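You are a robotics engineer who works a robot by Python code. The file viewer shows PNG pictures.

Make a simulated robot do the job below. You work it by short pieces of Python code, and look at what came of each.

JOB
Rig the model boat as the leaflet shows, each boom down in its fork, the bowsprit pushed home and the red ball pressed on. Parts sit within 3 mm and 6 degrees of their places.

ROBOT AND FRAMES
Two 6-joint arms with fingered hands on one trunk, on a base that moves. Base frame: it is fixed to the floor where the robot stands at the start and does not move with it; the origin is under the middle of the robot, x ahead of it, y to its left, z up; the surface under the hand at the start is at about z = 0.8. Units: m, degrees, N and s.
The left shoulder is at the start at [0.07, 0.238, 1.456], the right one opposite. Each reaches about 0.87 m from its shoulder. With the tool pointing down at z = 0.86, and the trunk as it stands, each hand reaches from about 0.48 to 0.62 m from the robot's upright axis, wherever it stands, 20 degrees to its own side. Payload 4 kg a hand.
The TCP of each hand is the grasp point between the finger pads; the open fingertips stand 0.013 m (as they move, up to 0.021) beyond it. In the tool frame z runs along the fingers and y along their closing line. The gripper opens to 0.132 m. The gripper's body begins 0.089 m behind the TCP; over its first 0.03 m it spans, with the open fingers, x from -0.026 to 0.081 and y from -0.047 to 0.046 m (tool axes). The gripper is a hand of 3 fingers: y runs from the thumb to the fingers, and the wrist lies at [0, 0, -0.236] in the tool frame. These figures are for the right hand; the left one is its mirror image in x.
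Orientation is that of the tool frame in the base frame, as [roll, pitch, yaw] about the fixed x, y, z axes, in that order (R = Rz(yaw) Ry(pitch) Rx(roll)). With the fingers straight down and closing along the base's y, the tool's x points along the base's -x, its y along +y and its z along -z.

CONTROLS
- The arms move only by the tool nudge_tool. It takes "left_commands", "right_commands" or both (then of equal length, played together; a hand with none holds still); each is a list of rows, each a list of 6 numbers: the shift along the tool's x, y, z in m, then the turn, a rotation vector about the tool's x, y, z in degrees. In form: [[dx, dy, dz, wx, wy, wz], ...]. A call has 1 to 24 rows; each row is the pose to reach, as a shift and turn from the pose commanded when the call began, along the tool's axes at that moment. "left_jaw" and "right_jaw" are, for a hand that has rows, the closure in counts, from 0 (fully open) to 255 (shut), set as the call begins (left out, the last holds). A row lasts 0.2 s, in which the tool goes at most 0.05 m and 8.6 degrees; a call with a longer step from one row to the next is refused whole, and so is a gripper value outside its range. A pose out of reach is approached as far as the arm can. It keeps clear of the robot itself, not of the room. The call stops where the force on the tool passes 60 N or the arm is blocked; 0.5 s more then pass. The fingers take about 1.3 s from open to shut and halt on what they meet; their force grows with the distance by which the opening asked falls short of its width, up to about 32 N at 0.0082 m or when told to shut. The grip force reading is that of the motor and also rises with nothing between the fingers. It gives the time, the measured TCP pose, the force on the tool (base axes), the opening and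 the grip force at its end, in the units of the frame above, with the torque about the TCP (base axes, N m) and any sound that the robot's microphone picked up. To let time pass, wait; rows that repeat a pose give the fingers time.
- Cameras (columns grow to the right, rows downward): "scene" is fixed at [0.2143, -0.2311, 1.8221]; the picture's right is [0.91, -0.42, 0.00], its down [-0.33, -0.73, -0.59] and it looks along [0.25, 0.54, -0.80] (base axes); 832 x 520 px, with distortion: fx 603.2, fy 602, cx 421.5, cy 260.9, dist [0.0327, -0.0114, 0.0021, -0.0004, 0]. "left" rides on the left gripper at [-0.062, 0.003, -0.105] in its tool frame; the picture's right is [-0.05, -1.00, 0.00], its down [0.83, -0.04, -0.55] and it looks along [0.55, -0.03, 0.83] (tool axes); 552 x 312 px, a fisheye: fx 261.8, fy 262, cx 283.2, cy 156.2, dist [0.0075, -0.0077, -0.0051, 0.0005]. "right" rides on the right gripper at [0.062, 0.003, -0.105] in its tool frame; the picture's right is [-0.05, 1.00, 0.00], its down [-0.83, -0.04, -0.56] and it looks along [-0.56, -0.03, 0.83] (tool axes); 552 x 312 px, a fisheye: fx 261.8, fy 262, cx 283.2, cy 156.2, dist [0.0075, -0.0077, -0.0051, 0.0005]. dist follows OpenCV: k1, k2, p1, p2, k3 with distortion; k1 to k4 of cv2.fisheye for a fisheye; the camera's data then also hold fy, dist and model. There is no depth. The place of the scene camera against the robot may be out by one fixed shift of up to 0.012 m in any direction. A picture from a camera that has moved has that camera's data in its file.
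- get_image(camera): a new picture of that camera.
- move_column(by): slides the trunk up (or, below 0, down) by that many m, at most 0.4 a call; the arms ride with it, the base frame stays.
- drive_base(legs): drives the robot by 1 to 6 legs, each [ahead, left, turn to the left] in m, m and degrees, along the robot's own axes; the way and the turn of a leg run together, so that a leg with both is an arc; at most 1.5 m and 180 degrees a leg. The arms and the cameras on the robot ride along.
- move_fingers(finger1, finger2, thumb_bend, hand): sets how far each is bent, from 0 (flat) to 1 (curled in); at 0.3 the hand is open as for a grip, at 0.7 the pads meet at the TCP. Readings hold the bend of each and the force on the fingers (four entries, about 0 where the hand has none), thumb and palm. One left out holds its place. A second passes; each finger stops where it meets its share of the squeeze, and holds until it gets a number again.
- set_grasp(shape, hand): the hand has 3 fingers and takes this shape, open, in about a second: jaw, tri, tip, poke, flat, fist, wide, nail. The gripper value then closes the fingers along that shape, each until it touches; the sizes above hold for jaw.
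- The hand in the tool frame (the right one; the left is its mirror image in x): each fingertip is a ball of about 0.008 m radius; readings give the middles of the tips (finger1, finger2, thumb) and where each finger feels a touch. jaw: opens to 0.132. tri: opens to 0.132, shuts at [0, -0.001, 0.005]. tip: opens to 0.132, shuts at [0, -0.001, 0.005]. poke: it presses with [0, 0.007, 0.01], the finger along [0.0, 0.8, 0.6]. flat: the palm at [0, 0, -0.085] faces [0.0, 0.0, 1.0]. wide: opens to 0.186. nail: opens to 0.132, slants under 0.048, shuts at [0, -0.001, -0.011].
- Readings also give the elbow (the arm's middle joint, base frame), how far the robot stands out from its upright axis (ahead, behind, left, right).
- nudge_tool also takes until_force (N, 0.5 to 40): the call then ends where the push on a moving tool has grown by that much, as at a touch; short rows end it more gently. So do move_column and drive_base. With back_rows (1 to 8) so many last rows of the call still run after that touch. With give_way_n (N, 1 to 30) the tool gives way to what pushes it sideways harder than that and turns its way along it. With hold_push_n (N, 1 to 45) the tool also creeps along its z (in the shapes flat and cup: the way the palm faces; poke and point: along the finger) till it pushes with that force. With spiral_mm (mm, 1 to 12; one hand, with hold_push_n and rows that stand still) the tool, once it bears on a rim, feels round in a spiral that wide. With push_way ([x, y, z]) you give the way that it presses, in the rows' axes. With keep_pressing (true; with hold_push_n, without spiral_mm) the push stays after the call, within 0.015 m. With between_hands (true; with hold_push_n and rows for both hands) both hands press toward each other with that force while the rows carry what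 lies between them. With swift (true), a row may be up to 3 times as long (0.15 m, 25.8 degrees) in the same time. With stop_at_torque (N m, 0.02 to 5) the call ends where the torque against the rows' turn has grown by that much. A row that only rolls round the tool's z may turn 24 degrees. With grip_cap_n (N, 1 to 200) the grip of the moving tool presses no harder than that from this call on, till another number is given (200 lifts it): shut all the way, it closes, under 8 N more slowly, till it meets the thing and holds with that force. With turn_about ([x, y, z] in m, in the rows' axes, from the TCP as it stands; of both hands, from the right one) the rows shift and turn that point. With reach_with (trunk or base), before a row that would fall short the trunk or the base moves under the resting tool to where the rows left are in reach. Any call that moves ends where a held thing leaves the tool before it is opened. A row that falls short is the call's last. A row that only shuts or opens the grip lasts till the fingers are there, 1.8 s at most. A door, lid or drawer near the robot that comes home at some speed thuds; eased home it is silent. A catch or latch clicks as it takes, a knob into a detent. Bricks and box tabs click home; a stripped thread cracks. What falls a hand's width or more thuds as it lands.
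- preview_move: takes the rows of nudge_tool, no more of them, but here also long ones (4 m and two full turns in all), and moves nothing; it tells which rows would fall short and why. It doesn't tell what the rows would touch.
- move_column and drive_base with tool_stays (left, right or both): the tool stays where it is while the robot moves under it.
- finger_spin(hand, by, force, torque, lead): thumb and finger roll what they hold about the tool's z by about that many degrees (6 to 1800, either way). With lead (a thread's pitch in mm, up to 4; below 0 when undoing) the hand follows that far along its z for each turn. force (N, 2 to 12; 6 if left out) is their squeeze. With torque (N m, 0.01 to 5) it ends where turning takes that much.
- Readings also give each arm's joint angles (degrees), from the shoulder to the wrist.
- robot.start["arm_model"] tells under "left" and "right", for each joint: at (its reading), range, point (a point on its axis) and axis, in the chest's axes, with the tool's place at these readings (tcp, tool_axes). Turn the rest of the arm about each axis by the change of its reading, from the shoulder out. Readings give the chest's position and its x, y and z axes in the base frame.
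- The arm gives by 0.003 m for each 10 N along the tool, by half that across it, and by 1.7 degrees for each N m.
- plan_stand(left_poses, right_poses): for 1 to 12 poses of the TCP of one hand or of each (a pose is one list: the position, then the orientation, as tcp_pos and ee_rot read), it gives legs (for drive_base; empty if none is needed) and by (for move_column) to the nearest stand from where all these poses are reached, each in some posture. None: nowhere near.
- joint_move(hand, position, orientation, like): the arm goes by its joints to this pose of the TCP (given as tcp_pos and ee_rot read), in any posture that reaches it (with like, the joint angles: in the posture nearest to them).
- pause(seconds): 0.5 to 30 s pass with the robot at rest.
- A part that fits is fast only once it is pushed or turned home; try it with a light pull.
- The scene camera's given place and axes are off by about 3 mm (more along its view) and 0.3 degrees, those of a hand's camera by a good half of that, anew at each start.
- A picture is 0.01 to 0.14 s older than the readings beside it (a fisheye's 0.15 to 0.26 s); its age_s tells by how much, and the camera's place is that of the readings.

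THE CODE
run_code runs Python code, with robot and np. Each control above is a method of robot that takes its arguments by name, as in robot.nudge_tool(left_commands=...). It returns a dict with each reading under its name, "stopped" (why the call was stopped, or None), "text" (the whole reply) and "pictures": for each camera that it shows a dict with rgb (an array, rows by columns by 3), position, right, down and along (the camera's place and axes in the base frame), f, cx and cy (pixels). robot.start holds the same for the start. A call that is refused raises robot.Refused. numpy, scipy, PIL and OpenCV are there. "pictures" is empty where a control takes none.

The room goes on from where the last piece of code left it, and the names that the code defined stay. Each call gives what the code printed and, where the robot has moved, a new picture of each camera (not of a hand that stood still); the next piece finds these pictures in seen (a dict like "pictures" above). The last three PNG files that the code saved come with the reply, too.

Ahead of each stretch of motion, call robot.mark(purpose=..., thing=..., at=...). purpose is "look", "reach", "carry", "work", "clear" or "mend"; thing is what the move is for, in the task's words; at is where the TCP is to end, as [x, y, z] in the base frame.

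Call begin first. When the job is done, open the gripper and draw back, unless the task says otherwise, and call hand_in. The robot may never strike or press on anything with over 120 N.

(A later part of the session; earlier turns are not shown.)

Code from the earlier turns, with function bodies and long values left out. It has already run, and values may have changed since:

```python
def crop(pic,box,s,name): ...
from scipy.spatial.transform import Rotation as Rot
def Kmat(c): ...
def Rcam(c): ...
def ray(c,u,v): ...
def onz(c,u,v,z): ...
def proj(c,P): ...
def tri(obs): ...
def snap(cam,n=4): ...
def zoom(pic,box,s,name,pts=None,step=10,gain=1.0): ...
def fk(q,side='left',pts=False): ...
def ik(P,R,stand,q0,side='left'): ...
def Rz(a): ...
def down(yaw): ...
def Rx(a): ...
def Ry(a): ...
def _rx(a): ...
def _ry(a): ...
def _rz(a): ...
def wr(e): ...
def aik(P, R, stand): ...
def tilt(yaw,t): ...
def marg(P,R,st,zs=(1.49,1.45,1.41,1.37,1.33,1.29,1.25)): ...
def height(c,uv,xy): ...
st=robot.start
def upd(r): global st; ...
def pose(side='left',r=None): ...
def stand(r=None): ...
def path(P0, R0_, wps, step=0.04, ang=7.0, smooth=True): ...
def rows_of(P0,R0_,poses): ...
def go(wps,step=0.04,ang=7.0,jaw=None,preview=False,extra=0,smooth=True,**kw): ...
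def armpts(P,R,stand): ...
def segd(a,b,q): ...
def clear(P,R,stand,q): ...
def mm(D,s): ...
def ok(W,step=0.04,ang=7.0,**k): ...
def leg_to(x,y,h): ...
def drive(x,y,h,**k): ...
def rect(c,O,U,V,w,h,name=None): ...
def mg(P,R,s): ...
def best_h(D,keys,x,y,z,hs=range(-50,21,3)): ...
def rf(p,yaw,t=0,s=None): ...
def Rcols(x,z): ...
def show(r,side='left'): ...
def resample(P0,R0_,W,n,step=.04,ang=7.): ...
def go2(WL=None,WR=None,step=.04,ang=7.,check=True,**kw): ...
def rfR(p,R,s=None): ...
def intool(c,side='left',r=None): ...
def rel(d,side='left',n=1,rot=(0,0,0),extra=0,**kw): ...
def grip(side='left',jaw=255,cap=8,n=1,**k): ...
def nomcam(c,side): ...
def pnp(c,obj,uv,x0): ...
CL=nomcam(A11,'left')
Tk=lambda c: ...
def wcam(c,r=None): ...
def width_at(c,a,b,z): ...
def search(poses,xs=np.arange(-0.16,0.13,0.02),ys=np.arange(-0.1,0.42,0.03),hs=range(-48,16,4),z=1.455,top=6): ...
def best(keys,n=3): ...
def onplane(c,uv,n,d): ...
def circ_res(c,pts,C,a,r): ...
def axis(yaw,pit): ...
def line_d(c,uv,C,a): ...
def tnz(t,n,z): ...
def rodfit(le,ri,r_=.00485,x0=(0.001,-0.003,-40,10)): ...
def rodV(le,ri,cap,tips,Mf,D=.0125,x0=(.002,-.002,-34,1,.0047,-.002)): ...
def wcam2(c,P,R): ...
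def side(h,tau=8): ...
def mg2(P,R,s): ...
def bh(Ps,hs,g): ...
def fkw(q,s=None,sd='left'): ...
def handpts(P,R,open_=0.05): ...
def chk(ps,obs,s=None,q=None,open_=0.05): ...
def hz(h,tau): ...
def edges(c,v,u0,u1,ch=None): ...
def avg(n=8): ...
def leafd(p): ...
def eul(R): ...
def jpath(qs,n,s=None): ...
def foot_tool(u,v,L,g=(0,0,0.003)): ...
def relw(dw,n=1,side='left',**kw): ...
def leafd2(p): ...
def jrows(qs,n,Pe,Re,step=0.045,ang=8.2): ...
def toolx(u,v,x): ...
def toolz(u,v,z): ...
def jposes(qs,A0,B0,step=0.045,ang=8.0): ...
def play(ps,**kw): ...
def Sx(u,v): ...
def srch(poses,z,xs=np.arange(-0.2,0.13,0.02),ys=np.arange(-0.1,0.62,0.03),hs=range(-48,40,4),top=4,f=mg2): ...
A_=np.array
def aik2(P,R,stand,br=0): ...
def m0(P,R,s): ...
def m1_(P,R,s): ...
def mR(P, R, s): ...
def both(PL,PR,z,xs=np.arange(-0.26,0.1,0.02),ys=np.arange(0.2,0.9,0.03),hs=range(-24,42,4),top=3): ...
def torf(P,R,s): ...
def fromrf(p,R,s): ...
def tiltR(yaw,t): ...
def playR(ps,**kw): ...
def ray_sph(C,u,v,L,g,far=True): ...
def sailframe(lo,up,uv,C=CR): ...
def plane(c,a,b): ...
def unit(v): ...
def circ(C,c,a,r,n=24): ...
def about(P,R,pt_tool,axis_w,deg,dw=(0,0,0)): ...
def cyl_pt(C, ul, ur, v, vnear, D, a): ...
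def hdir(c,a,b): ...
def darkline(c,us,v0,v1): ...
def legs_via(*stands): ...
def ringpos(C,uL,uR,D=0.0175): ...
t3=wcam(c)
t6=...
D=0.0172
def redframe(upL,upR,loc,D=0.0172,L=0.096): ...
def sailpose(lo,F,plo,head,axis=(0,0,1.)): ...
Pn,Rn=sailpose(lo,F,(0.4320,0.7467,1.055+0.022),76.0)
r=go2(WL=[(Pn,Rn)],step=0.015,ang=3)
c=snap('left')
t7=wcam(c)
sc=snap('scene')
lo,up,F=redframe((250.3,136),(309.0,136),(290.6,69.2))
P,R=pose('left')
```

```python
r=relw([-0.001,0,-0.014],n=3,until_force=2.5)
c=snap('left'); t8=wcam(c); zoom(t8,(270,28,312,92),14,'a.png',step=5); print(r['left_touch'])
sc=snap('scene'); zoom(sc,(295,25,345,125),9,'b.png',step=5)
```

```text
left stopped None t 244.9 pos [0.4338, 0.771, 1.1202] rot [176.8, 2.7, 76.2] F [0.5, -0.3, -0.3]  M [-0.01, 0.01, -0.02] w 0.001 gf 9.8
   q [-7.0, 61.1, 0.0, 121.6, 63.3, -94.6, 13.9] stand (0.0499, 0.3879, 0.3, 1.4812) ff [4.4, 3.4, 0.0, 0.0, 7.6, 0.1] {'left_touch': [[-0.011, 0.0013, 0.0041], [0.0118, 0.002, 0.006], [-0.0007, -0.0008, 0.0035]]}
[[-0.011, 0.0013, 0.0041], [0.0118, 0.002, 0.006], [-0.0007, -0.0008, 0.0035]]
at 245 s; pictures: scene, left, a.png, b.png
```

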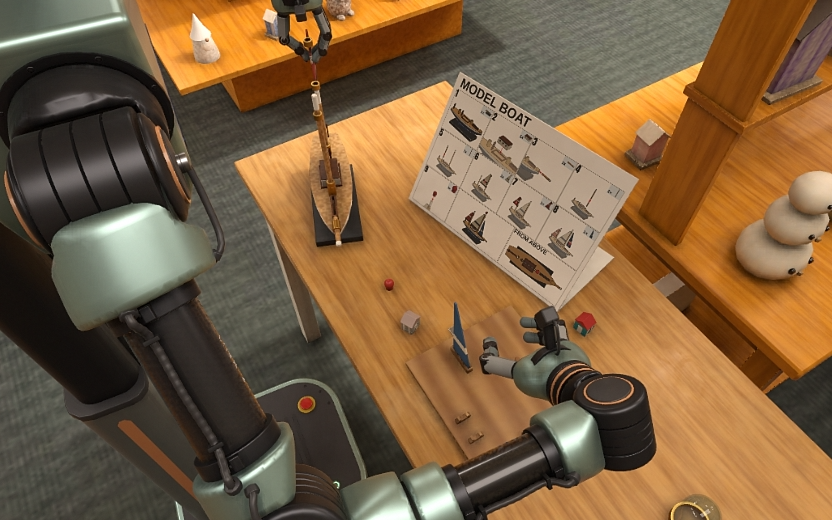

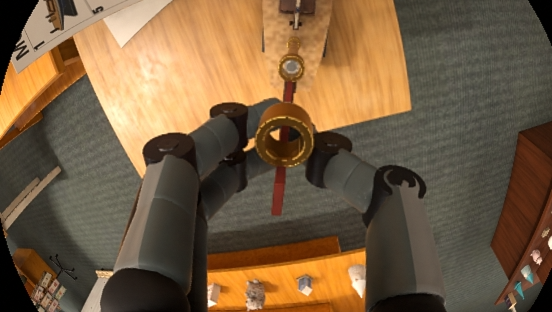

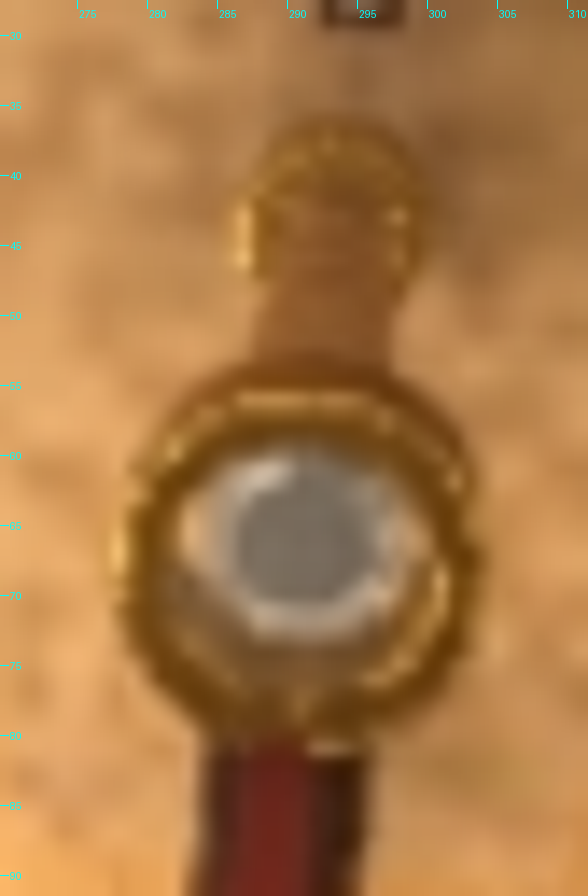

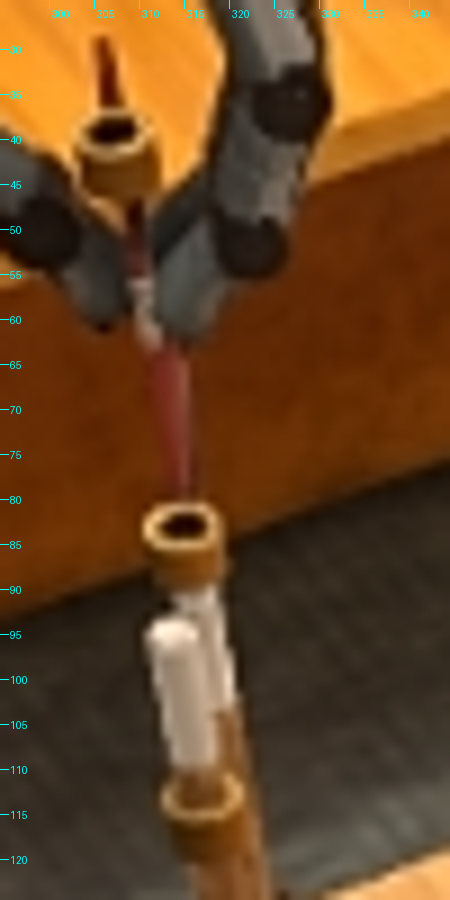

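```python
zoom(t8,(240,90,330,220),7,'a.png',step=5)
lo,up,F=redframe((255.3,139.3),(313.7,139.3),(290.7,67.2)); P,R=pose('left'); print(lo,up,R@F[:,2])
print('lo world',P+R@lo,'up',P+R@up)
print(onz(t8,291.3,66.3,1.049),onz(t8,293.3,43,0.911))
print(st['left_fingertips'])
```

```text
[-0.0207 -0.003   0.0587] [-0.0231  0.0014 -0.0372] [-0.0046  0.0236  0.9997]
lo world [0.4285 0.7482 1.0625] up [0.428  0.7504 1.1585]
[0.4288 0.7502 1.049 ] [0.4296 0.7485 0.911 ]
[[-0.0123, 0.0068, 0.0038], [0.0124, 0.0071, 0.0061], [0.0004, -0.0077, 0.0036]]
at 245 s; pictures: a.png
```

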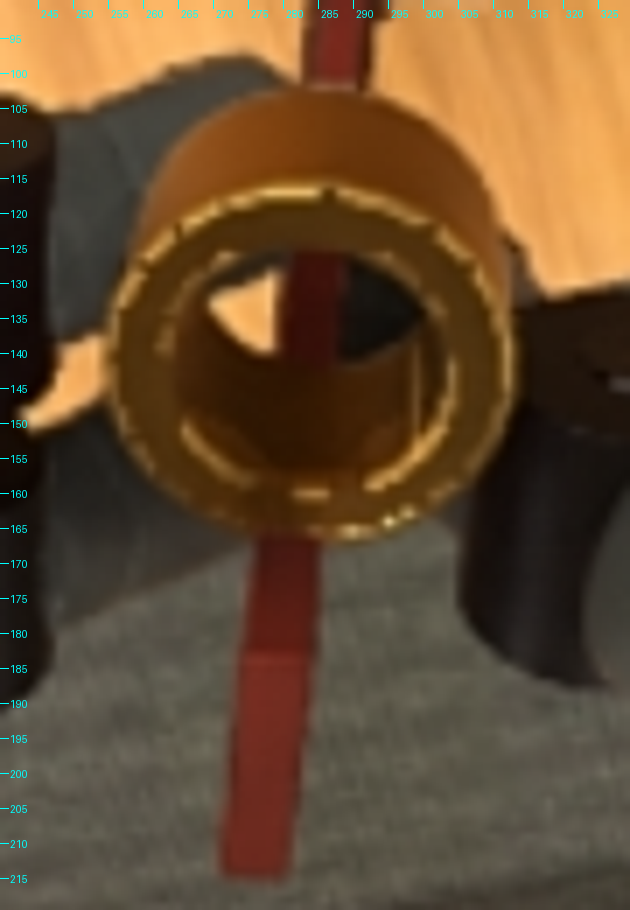

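```python
P,R=pose('left')
axw=R@F[:,2]; rv=np.cross(axw,[0,0,1.]); ang=np.degrees(np.arcsin(np.linalg.norm(rv)))
ps=[]
dz=[0.0015,0.003,0.005,0.008,0.012,0.016,0.020,0.025,0.030]
for d in dz:
    f=min(1,d/0.016)
    ps.append(about(P,R,lo,rv,ang*f,(0.0004*f,0,-d)))
r=play(ps,until_force=2.2)
c=snap('left'); t9=wcam(c); zoom(t9,(240,10,340,220),4.5,'a.png',step=10); print(r['left_touch'])
sc=snap('scene'); zoom(sc,(295,25,345,125),9,'b.png',step=5)
```

```text
left stopped stopped in row 6 (left hand): the force on the tool changed by as much as was asked; the commanded pose now lies on the row's line, as far along as the tool got t 246.7 pos [0.4349, 0.7698, 1.1128] rot [177.0, 2.3, 76.2] F [-0.9, -0.1, 0.8]  M [-0.04, 0.0, 0.0] w 0.001 gf 9.8
   q [-6.7, 57.9, 0.0, 121.1, 60.3, -96.5, 12.6] stand (0.0499, 0.3879, 0.3, 1.4812) ff [3.7, 3.3, 0.1, 0.1, 7.0, 0.1] {'left_touch': [[-0.0106, 0.001, 0.0034], [0.0113, 0.002, 0.0042], [-0.0004, -0.0014, 0.0046]]}
[[-0.0106, 0.001, 0.0034], [0.0113, 0.002, 0.0042], [-0.0004, -0.0014, 0.0046]]
at 247 s; pictures: scene, left, a.png, b.png
```

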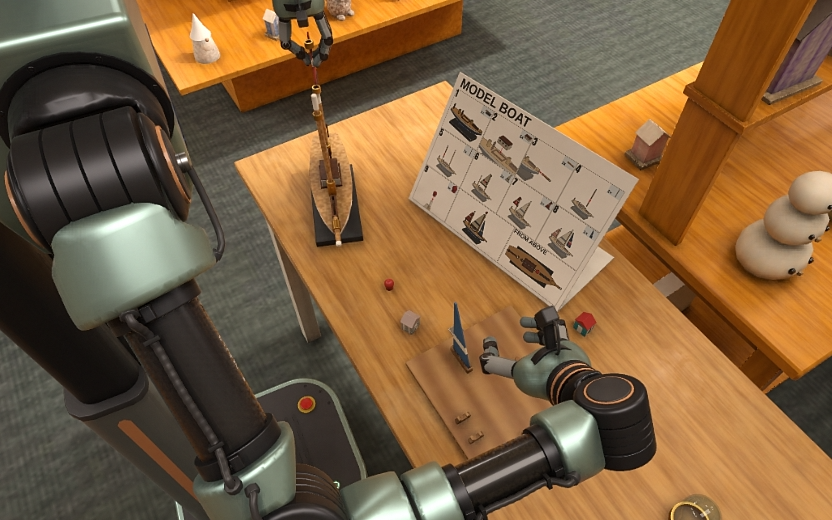

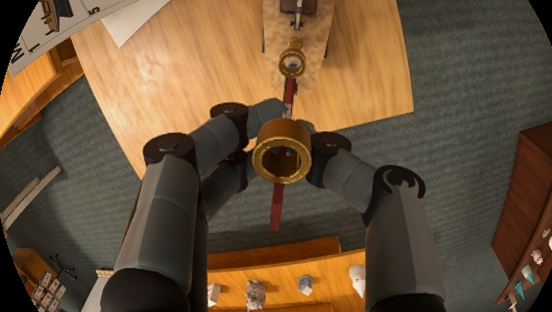

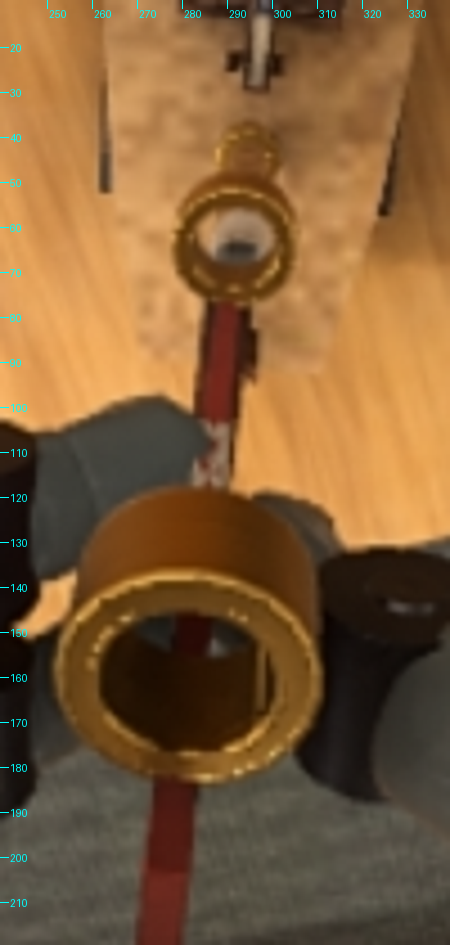

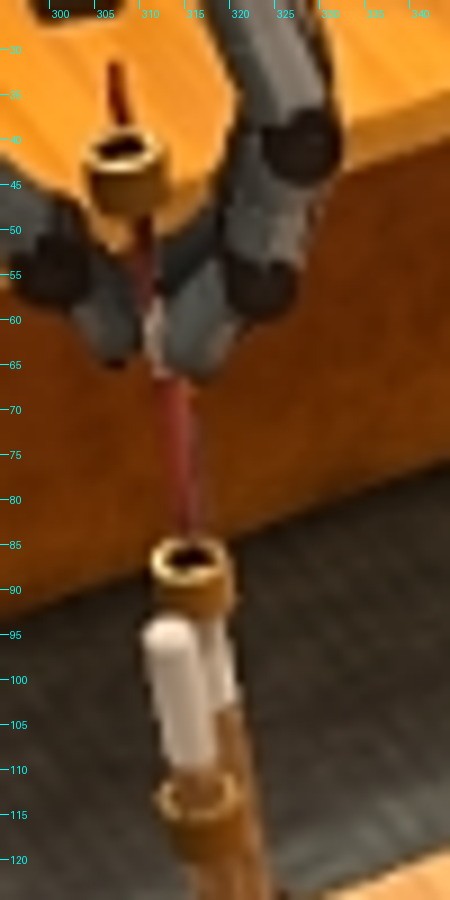

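```python
zoom(t9,(270,28,312,92),14,'a.png',step=5)
zoom(t9,(240,100,330,240),6.5,'b.png',step=5)
lo,up,F=redframe((251.8,159.5),(311.3,159.5),(291.8,63.7)); P,R=pose('left'); print(lo,up,R@F[:,2])
print('lo world',P+R@lo,'up',P+R@up)
print(onz(t9,294.3,43.3,0.911))
print(st['left_fingertips'])
print(ringpos(CL,(278.3,63.7),(305.3,63.7),0.0172))
```

```text
[-0.0241 -0.0033  0.0541] [-0.0189  0.002  -0.0416] [0.026  0.0913 0.9955]
lo world [0.4282 0.7444 1.0596] up [0.4306 0.7531 1.1552]
[0.429  0.7486 0.911 ]
[[-0.0123, 0.0068, 0.0038], [0.0124, 0.0071, 0.0061], [-0.0001, -0.0072, 0.002]]
[-0.0224 -0.0037  0.0616]
at 247 s; pictures: a.png, b.png
```

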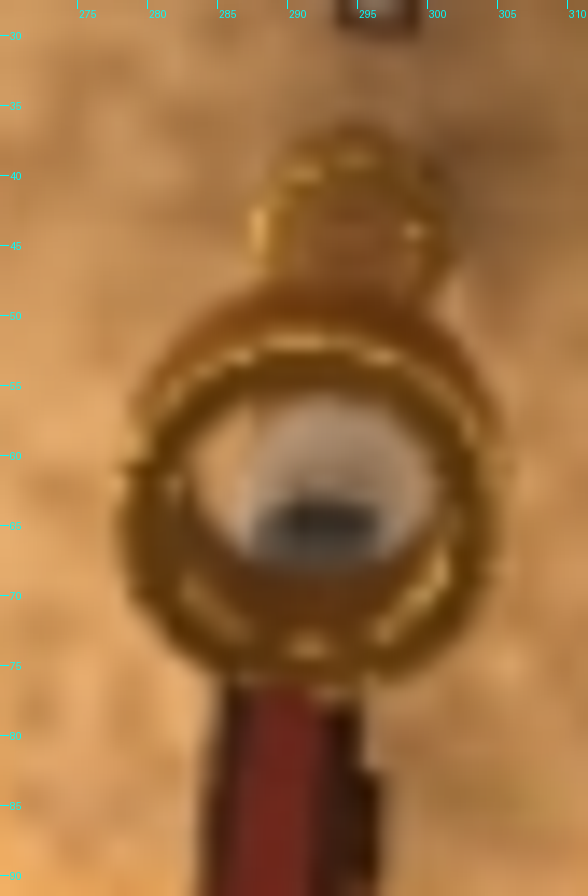

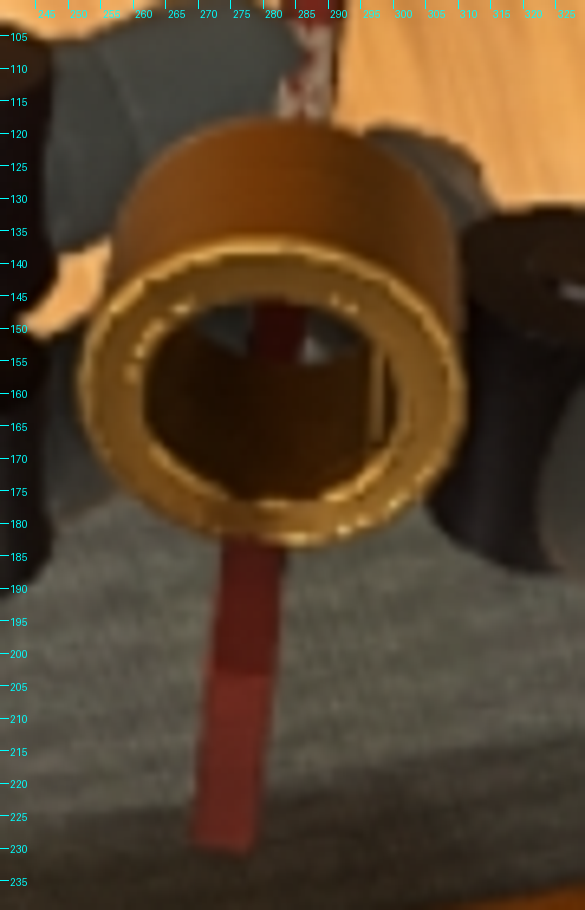

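```python
def sph(C,c,r,n=36):
    o=A_(C['position']); d=c-o; L=np.linalg.norm(d); return circ(C,c-d*(r/L)**2,d/L,r*np.sqrt(1-(r/L)**2),n)
tips=[A_(t) for t in st['left_fingertips']]
a=F[:,2]; pts_=[sph(CL,t,0.008) for t in tips]
mid=lo+a*((0.004-lo[2])/a[2]); print('axis at tip level',mid,np.linalg.norm(mid-tips[0]))
pts_+= [circ(CL,mid,a,0.005),circ(CL,up,a,0.0086),circ(CL,up-a*0.010,a,0.0086),circ(CL,lo,a,0.0086),circ(CL,lo-a*0.010,a,0.0086),circ(CL,lo-a*0.010,a,0.00565)]
zoom(t9,(230,40,340,190),6.5,'a.png',step=10,pts=np.vstack(pts_),gain=1.3)
tips3=[A_(t) for t in [[-0.0118, 0.027, 0.0046], [0.0117, 0.0262, 0.0053], [0.0003, -0.0273, 0.0034]]]
zoom(t3,(190,80,370,190),5,'b.png',step=10,pts=np.vstack([sph(CL,t,0.008) for t in tips3]),gain=1.3)
print(onz(t9,292.3,68,1.049))
```

```text
axis at tip level [-0.0214 -0.0005  0.004 ] 0.011671179462081207
[0.4289 0.7493 1.049 ]
at 247 s; pictures: a.png, b.png
```

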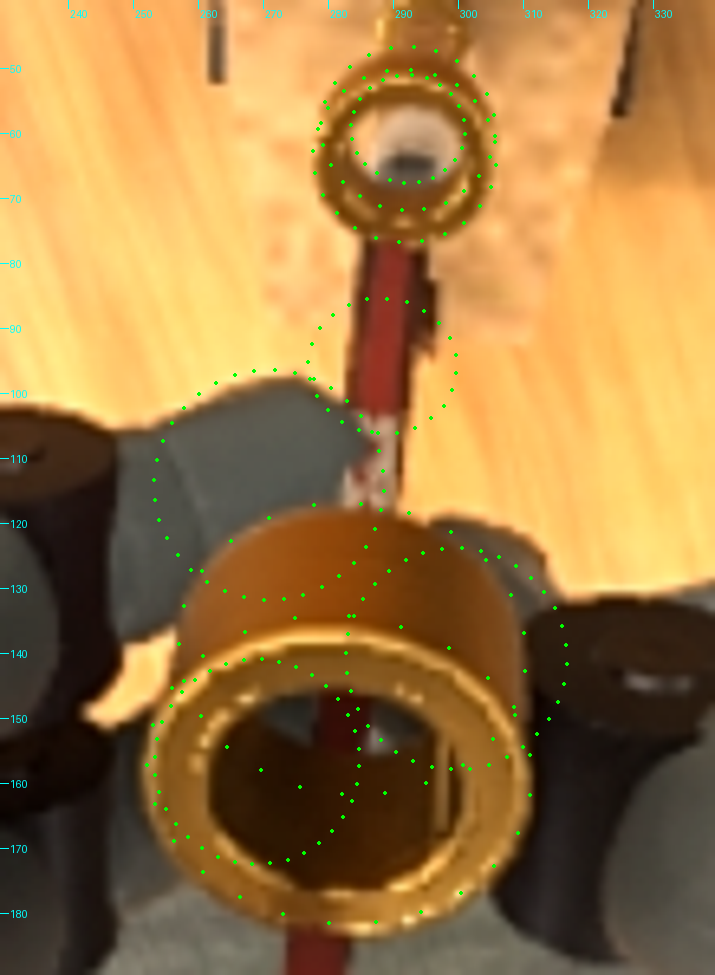

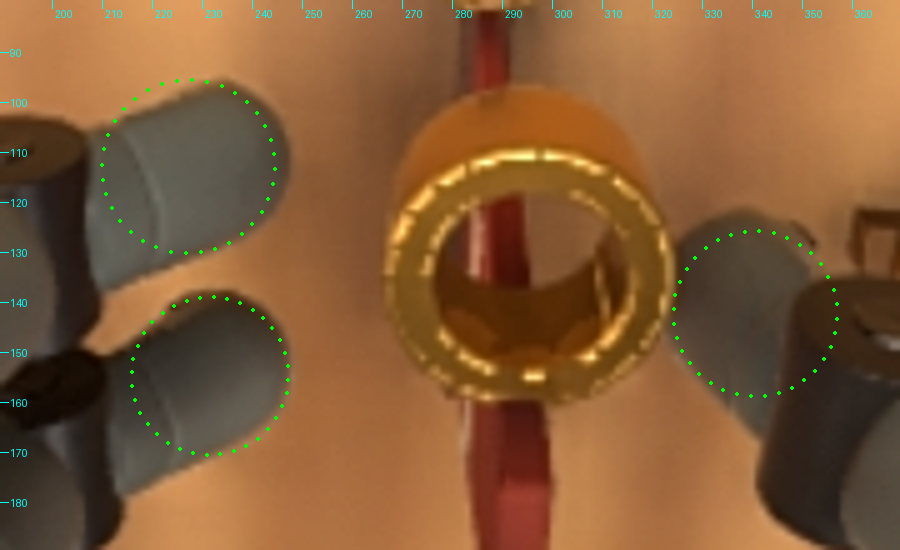

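```python
lo,up,F=redframe((251.8,158.5),(311.3,158.5),(291.8,63.7)); P,R=pose('left')
MT=onz(t9,292.3,68,(P+R@(lo-0.0098*F[:,2]))[2]-0.0005); print(MT)
Pn,Rn=sailpose(lo,F,(0.4291,0.7496,MT[2]+0.014),76.0); print(Pn,Rot.from_matrix(Rn).as_euler('xyz',degrees=True),m0(Pn,Rn,stand()),m0(Pn-[0,0,0.145],Rn,stand()))
robot.mark(purpose='mend',thing='red sail',at=Pn.tolist())
r=go2(WL=[(P+[0,0.0005,0.005],R),(Pn+[0,0,0.001],Rn),(Pn,Rn)],step=0.004,ang=1.5)
c=snap('left'); t10=wcam(c); zoom(t10,(270,28,312,92),14,'a.png',step=5); zoom(t10,(240,100,330,240),6.5,'b.png',step=5); print(r['left_touch'])
sc=snap('scene'); zoom(sc,(295,25,345,125),9,'c.png',step=5)
```

```text
[0.4289 0.7493 1.0492]
[0.4345 0.7701 1.1187] [176.7888  -2.9754  76.    ] 10.599014757999 23.207346327510052
left stopped None t 248.3 pos [0.4346, 0.7703, 1.1184] rot [176.7, -3.1, 75.8] F [-0.5, -0.2, -0.5]  M [-0.02, 0.03, 0.03] w 0.001 gf 10.2
   q [-5.8, 54.2, 0.0, 124.6, 52.4, -101.7, 13.0] stand (0.0499, 0.3879, 0.3, 1.4812) ff [3.7, 3.3, 0.0, 0.1, 7.0, 0.0] {'left_touch': [[-0.0111, 0.0013, 0.0032], [0.011, 0.0015, 0.0033], [0.0, -0.0005, 0.0037]]}
[[-0.0111, 0.0013, 0.0032], [0.011, 0.0015, 0.0033], [0.0, -0.0005, 0.0037]]
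at 248 s; pictures: scene, left, a.png, b.png, c.png
```

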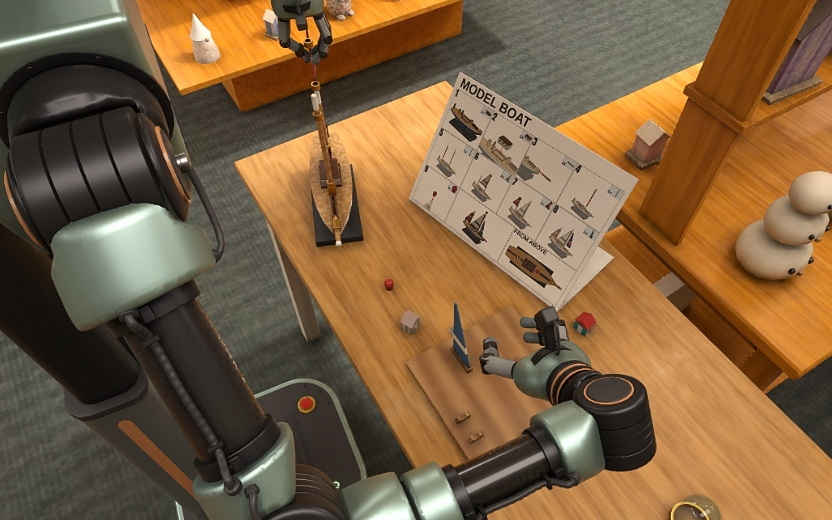

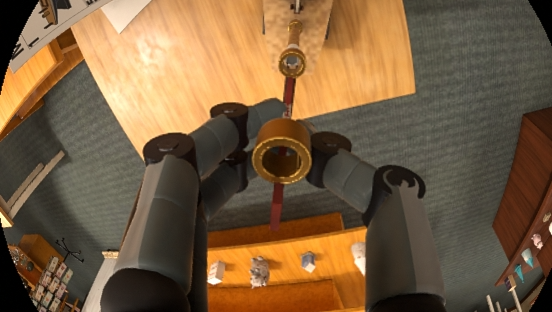

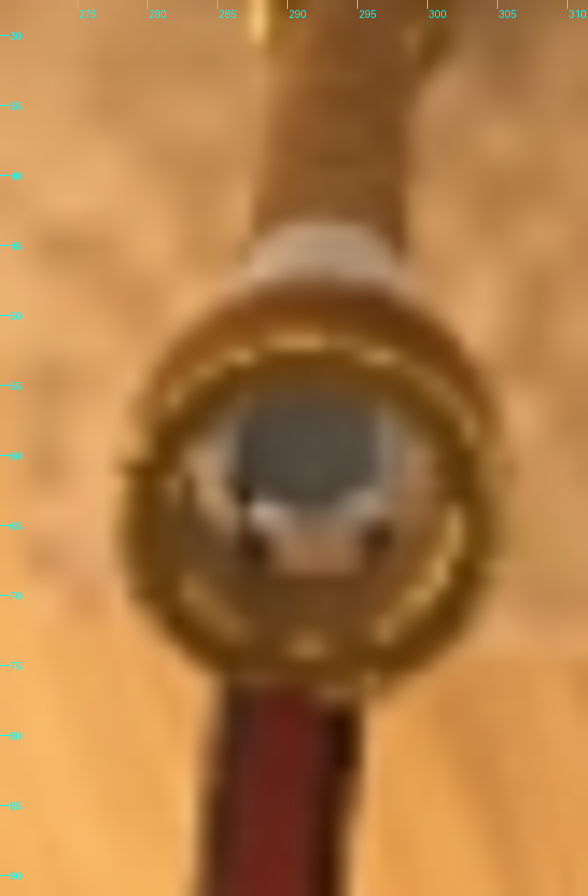

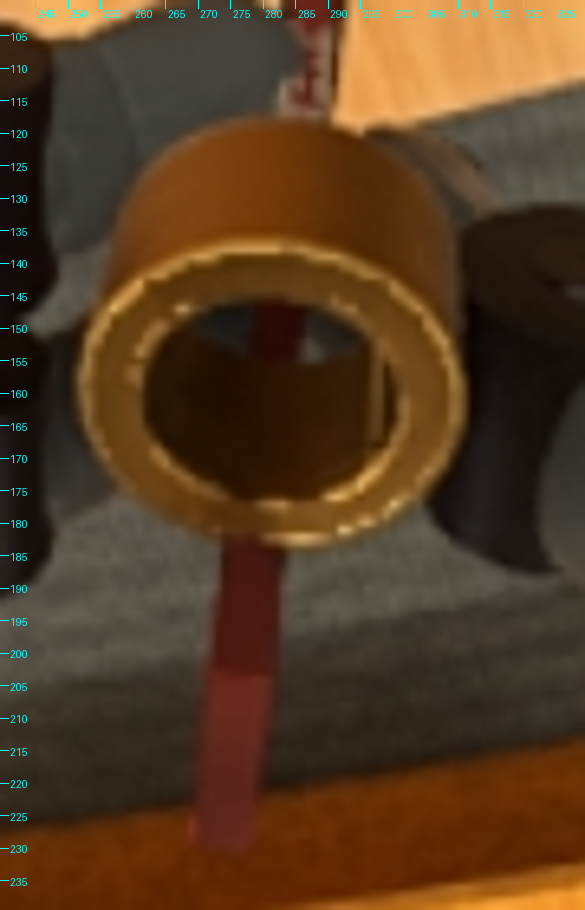

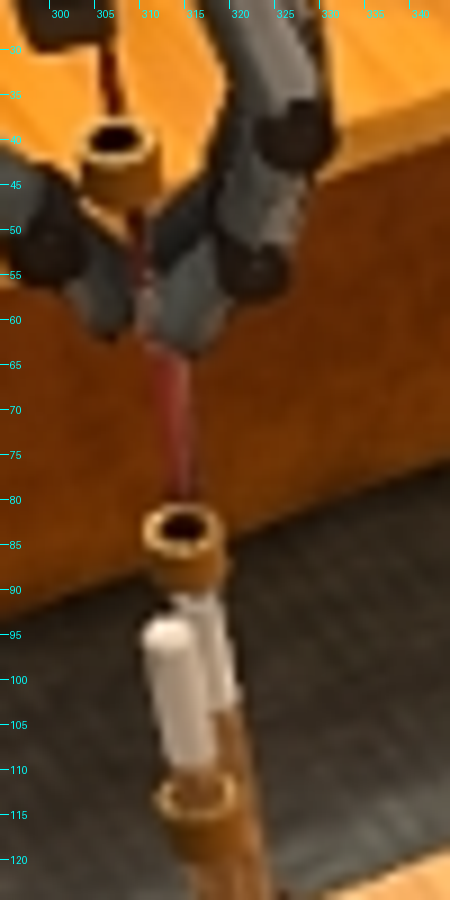

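```python
P,R=pose('left'); print('lo',P+R@lo,'axis',R@F[:,2]); 
for z in (1.047,1.049,1.052):
    m=onz(t10,291.5,59.1,z); print(z,m,'in sail frame',F.T@(R.T@(m-P)-lo))
print('socket',onz(t10,294.4,28.3,0.911))
```

```text
lo [0.4292 0.7499 1.0628] axis [-0.002  -0.0017  1.    ]
1.047 [0.4302 0.7511 1.047 ] in sail frame [ 0.0014 -0.0006 -0.0158]
1.049 [0.43   0.7506 1.049 ] in sail frame [ 0.0008 -0.0006 -0.0138]
1.052 [0.4297 0.7498 1.052 ] in sail frame [ 0.     -0.0005 -0.0108]
socket [0.4311 0.7504 0.911 ]
at 248 s; pictures: none, as the robot has not moved
```

```python
robot.mark(purpose='carry',thing='red sail',at=[0.4353,0.7708,0.977])
P,R=pose('left')
ps=[(P+A_([0.0007*min(1,(i+1)/2),0.0006*min(1,(i+1)/2),-d]),R) for i,d in enumerate([0.001,0.002,0.0032,0.0044,0.0056,0.007,0.0085,0.010])]
r=play(ps,until_force=1.8)
c=snap('left'); t11=wcam(c); zoom(t11,(270,28,312,92),14,'a.png',step=5); zoom(t11,(240,100,330,240),6.5,'b.png',step=5); print(r['left_touch'])
sc=snap('scene'); zoom(sc,(295,25,345,125),9,'c.png',step=5)
```

```text
left stopped None t 250.4 pos [0.4344, 0.7706, 1.1076] rot [176.7, -3.1, 75.8] F [0.8, 0.3, 0.2]  M [-0.01, -0.01, -0.01] w 0.001 gf 9.8
   q [-6.5, 52.6, 0.0, 123.7, 50.5, -101.3, 11.7] stand (0.0499, 0.3879, 0.3, 1.4812) ff [3.7, 3.4, 0.1, 0.1, 7.0, 0.0] {'left_touch': [[-0.0115, 0.0009, 0.0036], [0.012, 0.0023, 0.0038], [-0.0001, -0.0013, 0.0043]]}
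[[-0.0115, 0.0009, 0.0036], [0.012, 0.0023, 0.0038], [-0.0001, -0.0013, 0.0043]]
at 250 s; pictures: scene, left, a.png, b.png, c.png
```

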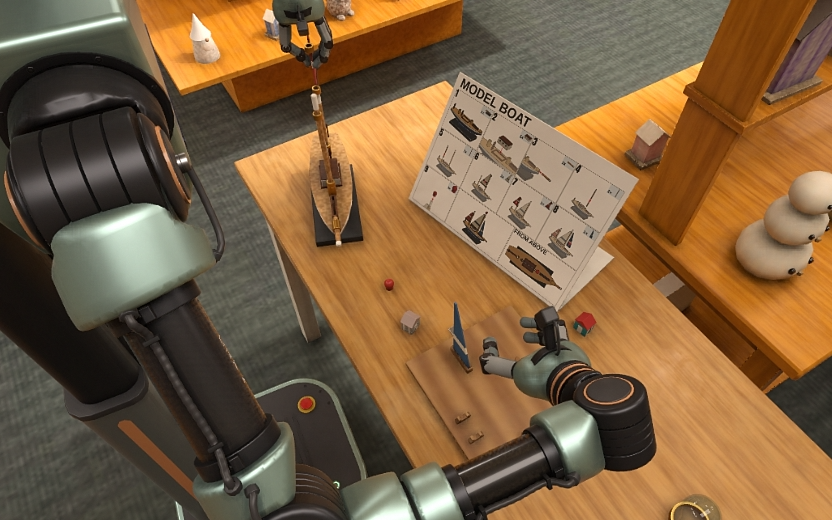

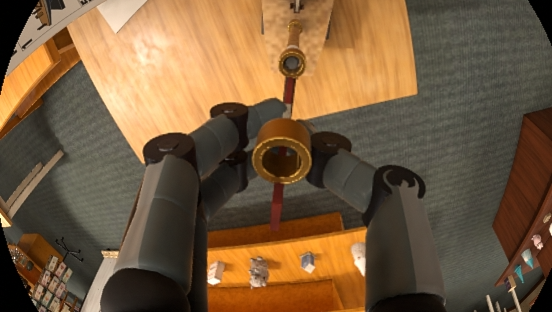

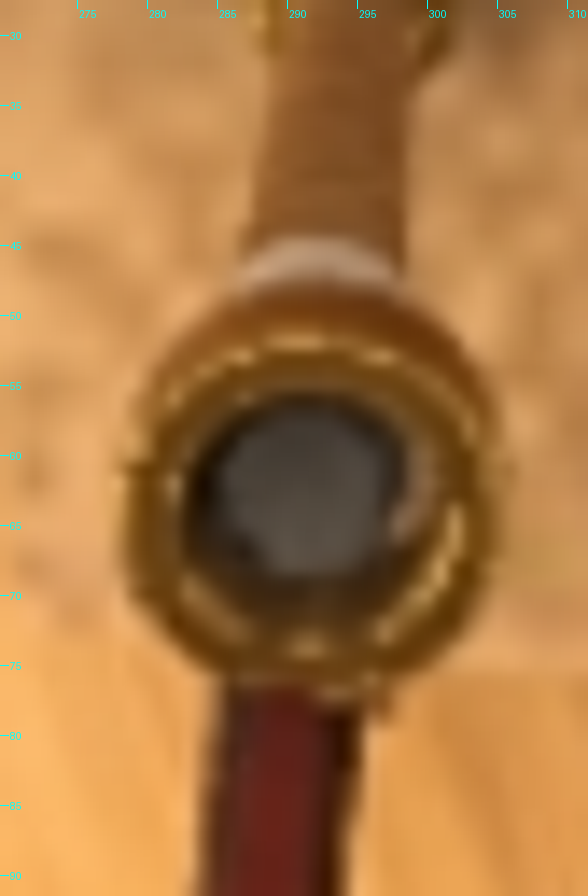

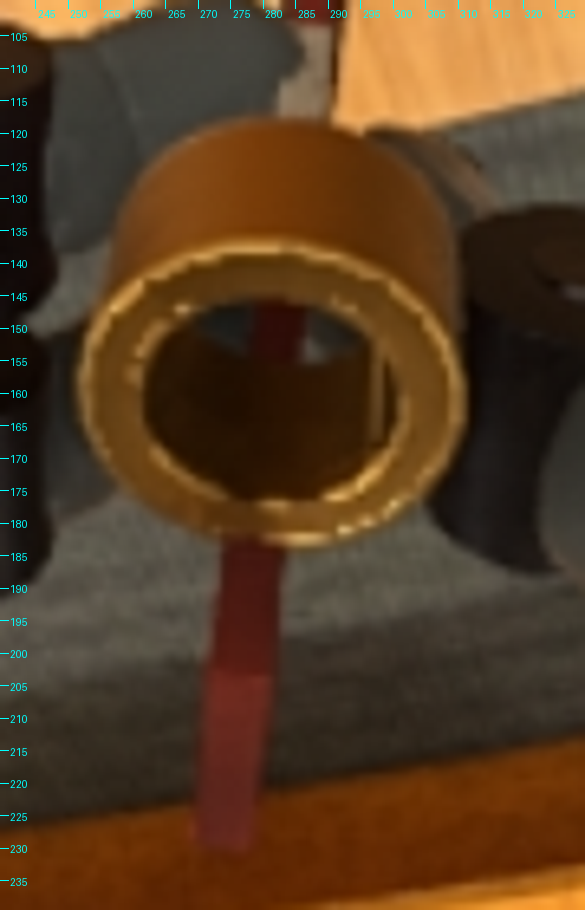

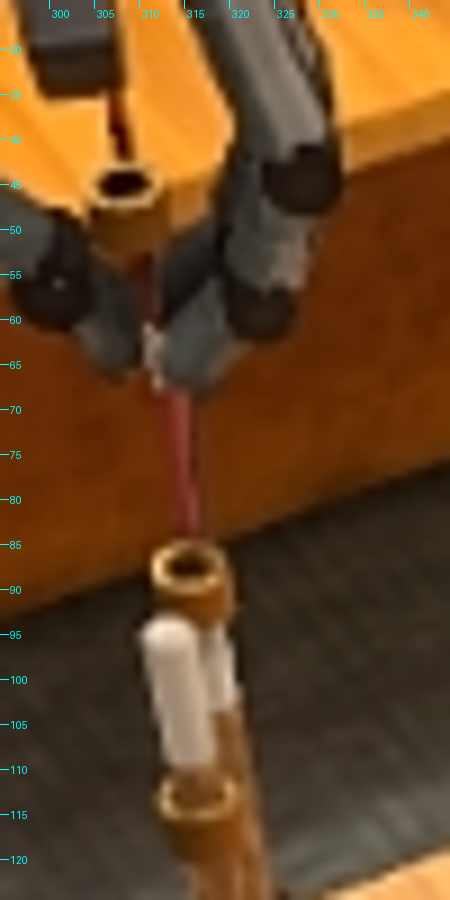

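```python
r=relw([0.0003,0.0002,-0.040],n=8,until_force=1.8)
c=snap('left'); t12=wcam(c); zoom(t12,(245,15,335,190),5.5,'a.png',step=5); print(r['left_touch'])
sc=snap('scene'); zoom(sc,(295,35,345,135),9,'c.png',step=5)
```

```text
left stopped None t 252.5 pos [0.4359, 0.7697, 1.0668] rot [176.7, -3.1, 75.8] F [-0.1, -0.3, -0.1]  M [0.0, -0.03, 0.0] w 0.0001 gf 9.9
   q [-8.5, 45.5, 0.0, 119.9, 42.7, -99.6, 6.2] stand (0.0499, 0.3879, 0.3, 1.4812) ff [3.6, 4.1, 0.0, 0.1, 7.7, 0.1] {'left_touch': [[-0.011, 0.0019, 0.0031], [0.0114, 0.0021, 0.0038], [0.0, -0.001, 0.0039]]}
[[-0.011, 0.0019, 0.0031], [0.0114, 0.0021, 0.0038], [0.0, -0.001, 0.0039]]
at 253 s; pictures: scene, left, a.png, c.png
```

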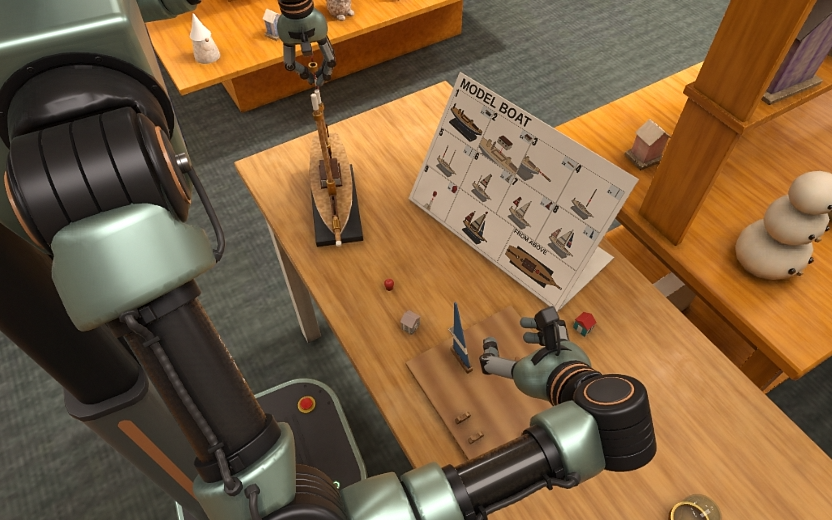

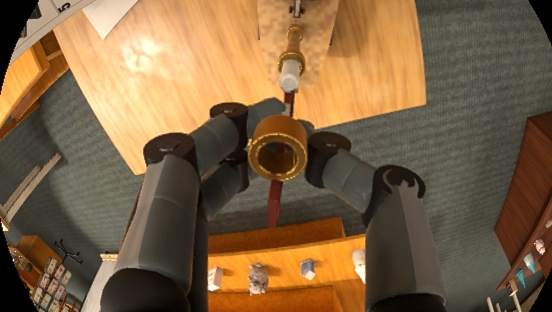

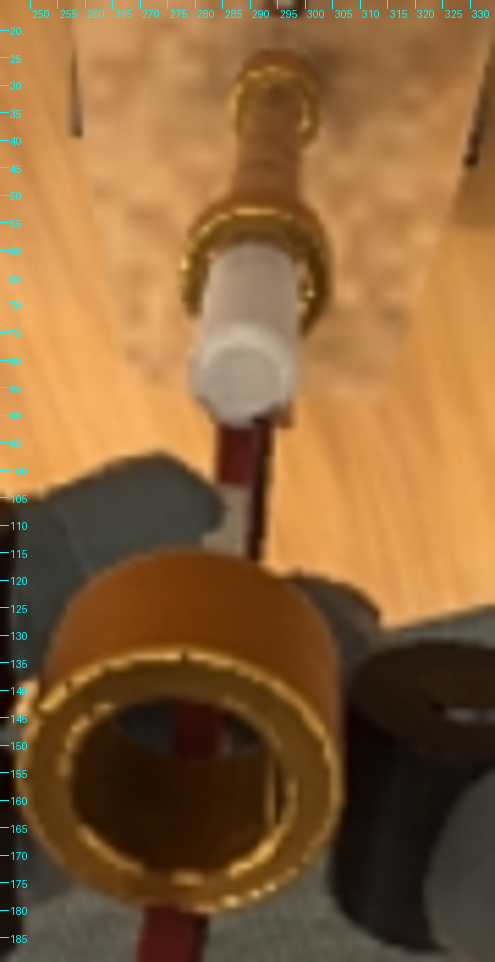

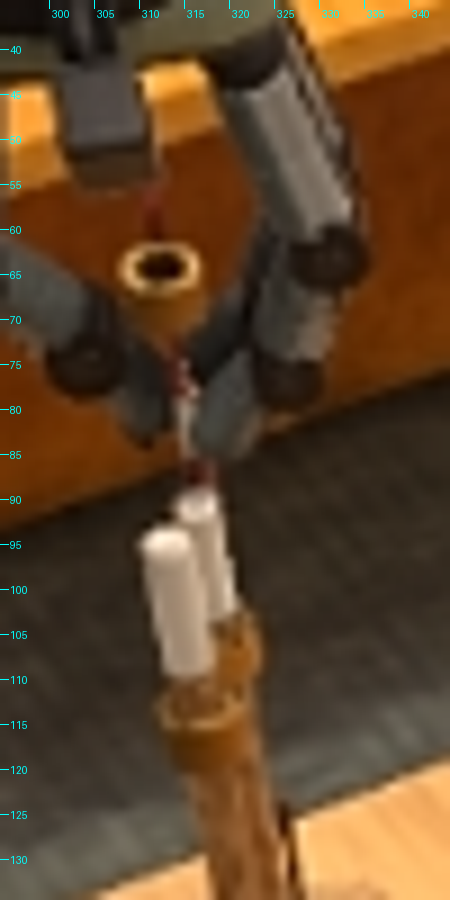

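```python
zoom(t12,(240,100,330,240),6.5,'b.png',step=5); zoom(t12,(270,20,312,100),12,'a.png',step=5)
lo,up,F=redframe((247.8,155),(307.3,155),(291.0,64.0)); P,R=pose('left'); print(lo,up,'axis',R@F[:,2],'lo',P+R@lo,'up',P+R@up)
for z in (1.047,1.049,1.052):
    m=onz(t12,289,83.3,z); print(z,m,'in sail frame',F.T@(R.T@(m-P)-lo),'tool',R.T@(m-P))
print(ringpos(CL,(279.3,83),(298.7,83),0.010))
print('socket',onz(t12,294.6,32.5,0.911)); print(st['left_fingertips'])
```

```text
[-0.0237 -0.0029  0.0548] [-0.0199  0.0032 -0.0409] axis [ 0.0026 -0.0152  0.9999] lo [0.4311 0.7495 1.0107] up [0.4313 0.7481 1.1067]
1.047 [0.4307 0.7488 1.047 ] in sail frame [-0.0003  0.0005  0.0363] tool [-0.0226 -0.001   0.0186]
1.049 [0.4304 0.748  1.049 ] in sail frame [-0.0011  0.0005  0.0383] tool [-0.0233 -0.0009  0.0165]
1.052 [0.4301 0.747  1.052 ] in sail frame [-0.0021  0.0006  0.0413] tool [-0.0242 -0.0008  0.0135]
[-0.0204 -0.0013  0.0261]
socket [0.4305 0.7465 0.911 ]
[[-0.0125, 0.007, 0.0035], [0.0123, 0.0075, 0.0047], [-0.0001, -0.0072, 0.002]]
at 253 s; pictures: b.png, a.png
```

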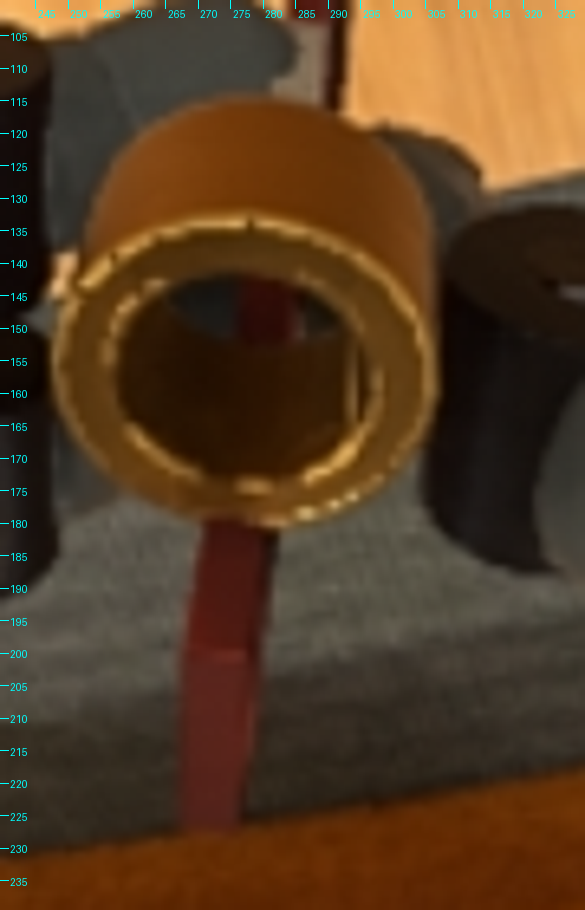

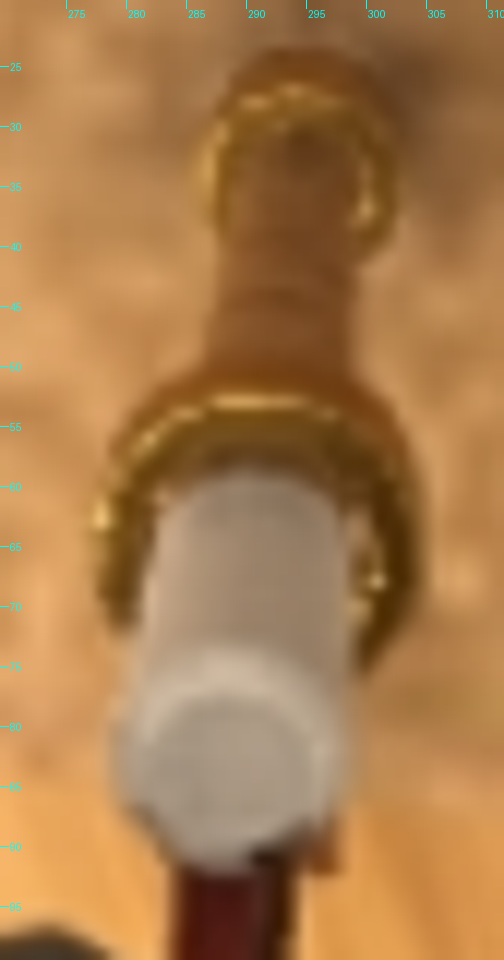

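```python
r=relw([0,0,-0.040],n=10,until_force=1.8)
c=snap('left'); t13=wcam(c); zoom(t13,(240,15,335,190),5.5,'a.png',step=5); print(r['left_touch'],r['left_fingertips'])
sc=snap('scene'); zoom(sc,(295,45,345,145),9,'c.png',step=5)
```

```text
left stopped None t 254.9 pos [0.4364, 0.771, 1.0283] rot [176.7, -3.1, 75.8] F [-0.5, -0.1, 0.2]  M [0.02, 0.01, -0.01] w 0.0001 gf 9.9
   q [-9.4, 39.3, 0.0, 115.0, 36.2, -96.6, 0.8] stand (0.0499, 0.3879, 0.3, 1.4812) ff [3.5, 4.1, 0.1, 0.1, 7.6, 0.1] {'left_touch': [[-0.0112, 0.0015, 0.0044], [0.0122, 0.0022, 0.0033], [0.0, -0.0012, 0.0036]]}
[[-0.0112, 0.0015, 0.0044], [0.0122, 0.0022, 0.0033], [0.0, -0.0012, 0.0036]] [[-0.0125, 0.007, 0.0035], [0.0123, 0.0075, 0.0047], [-0.0001, -0.0072, 0.002]]
at 255 s; pictures: scene, left, a.png, c.png
```

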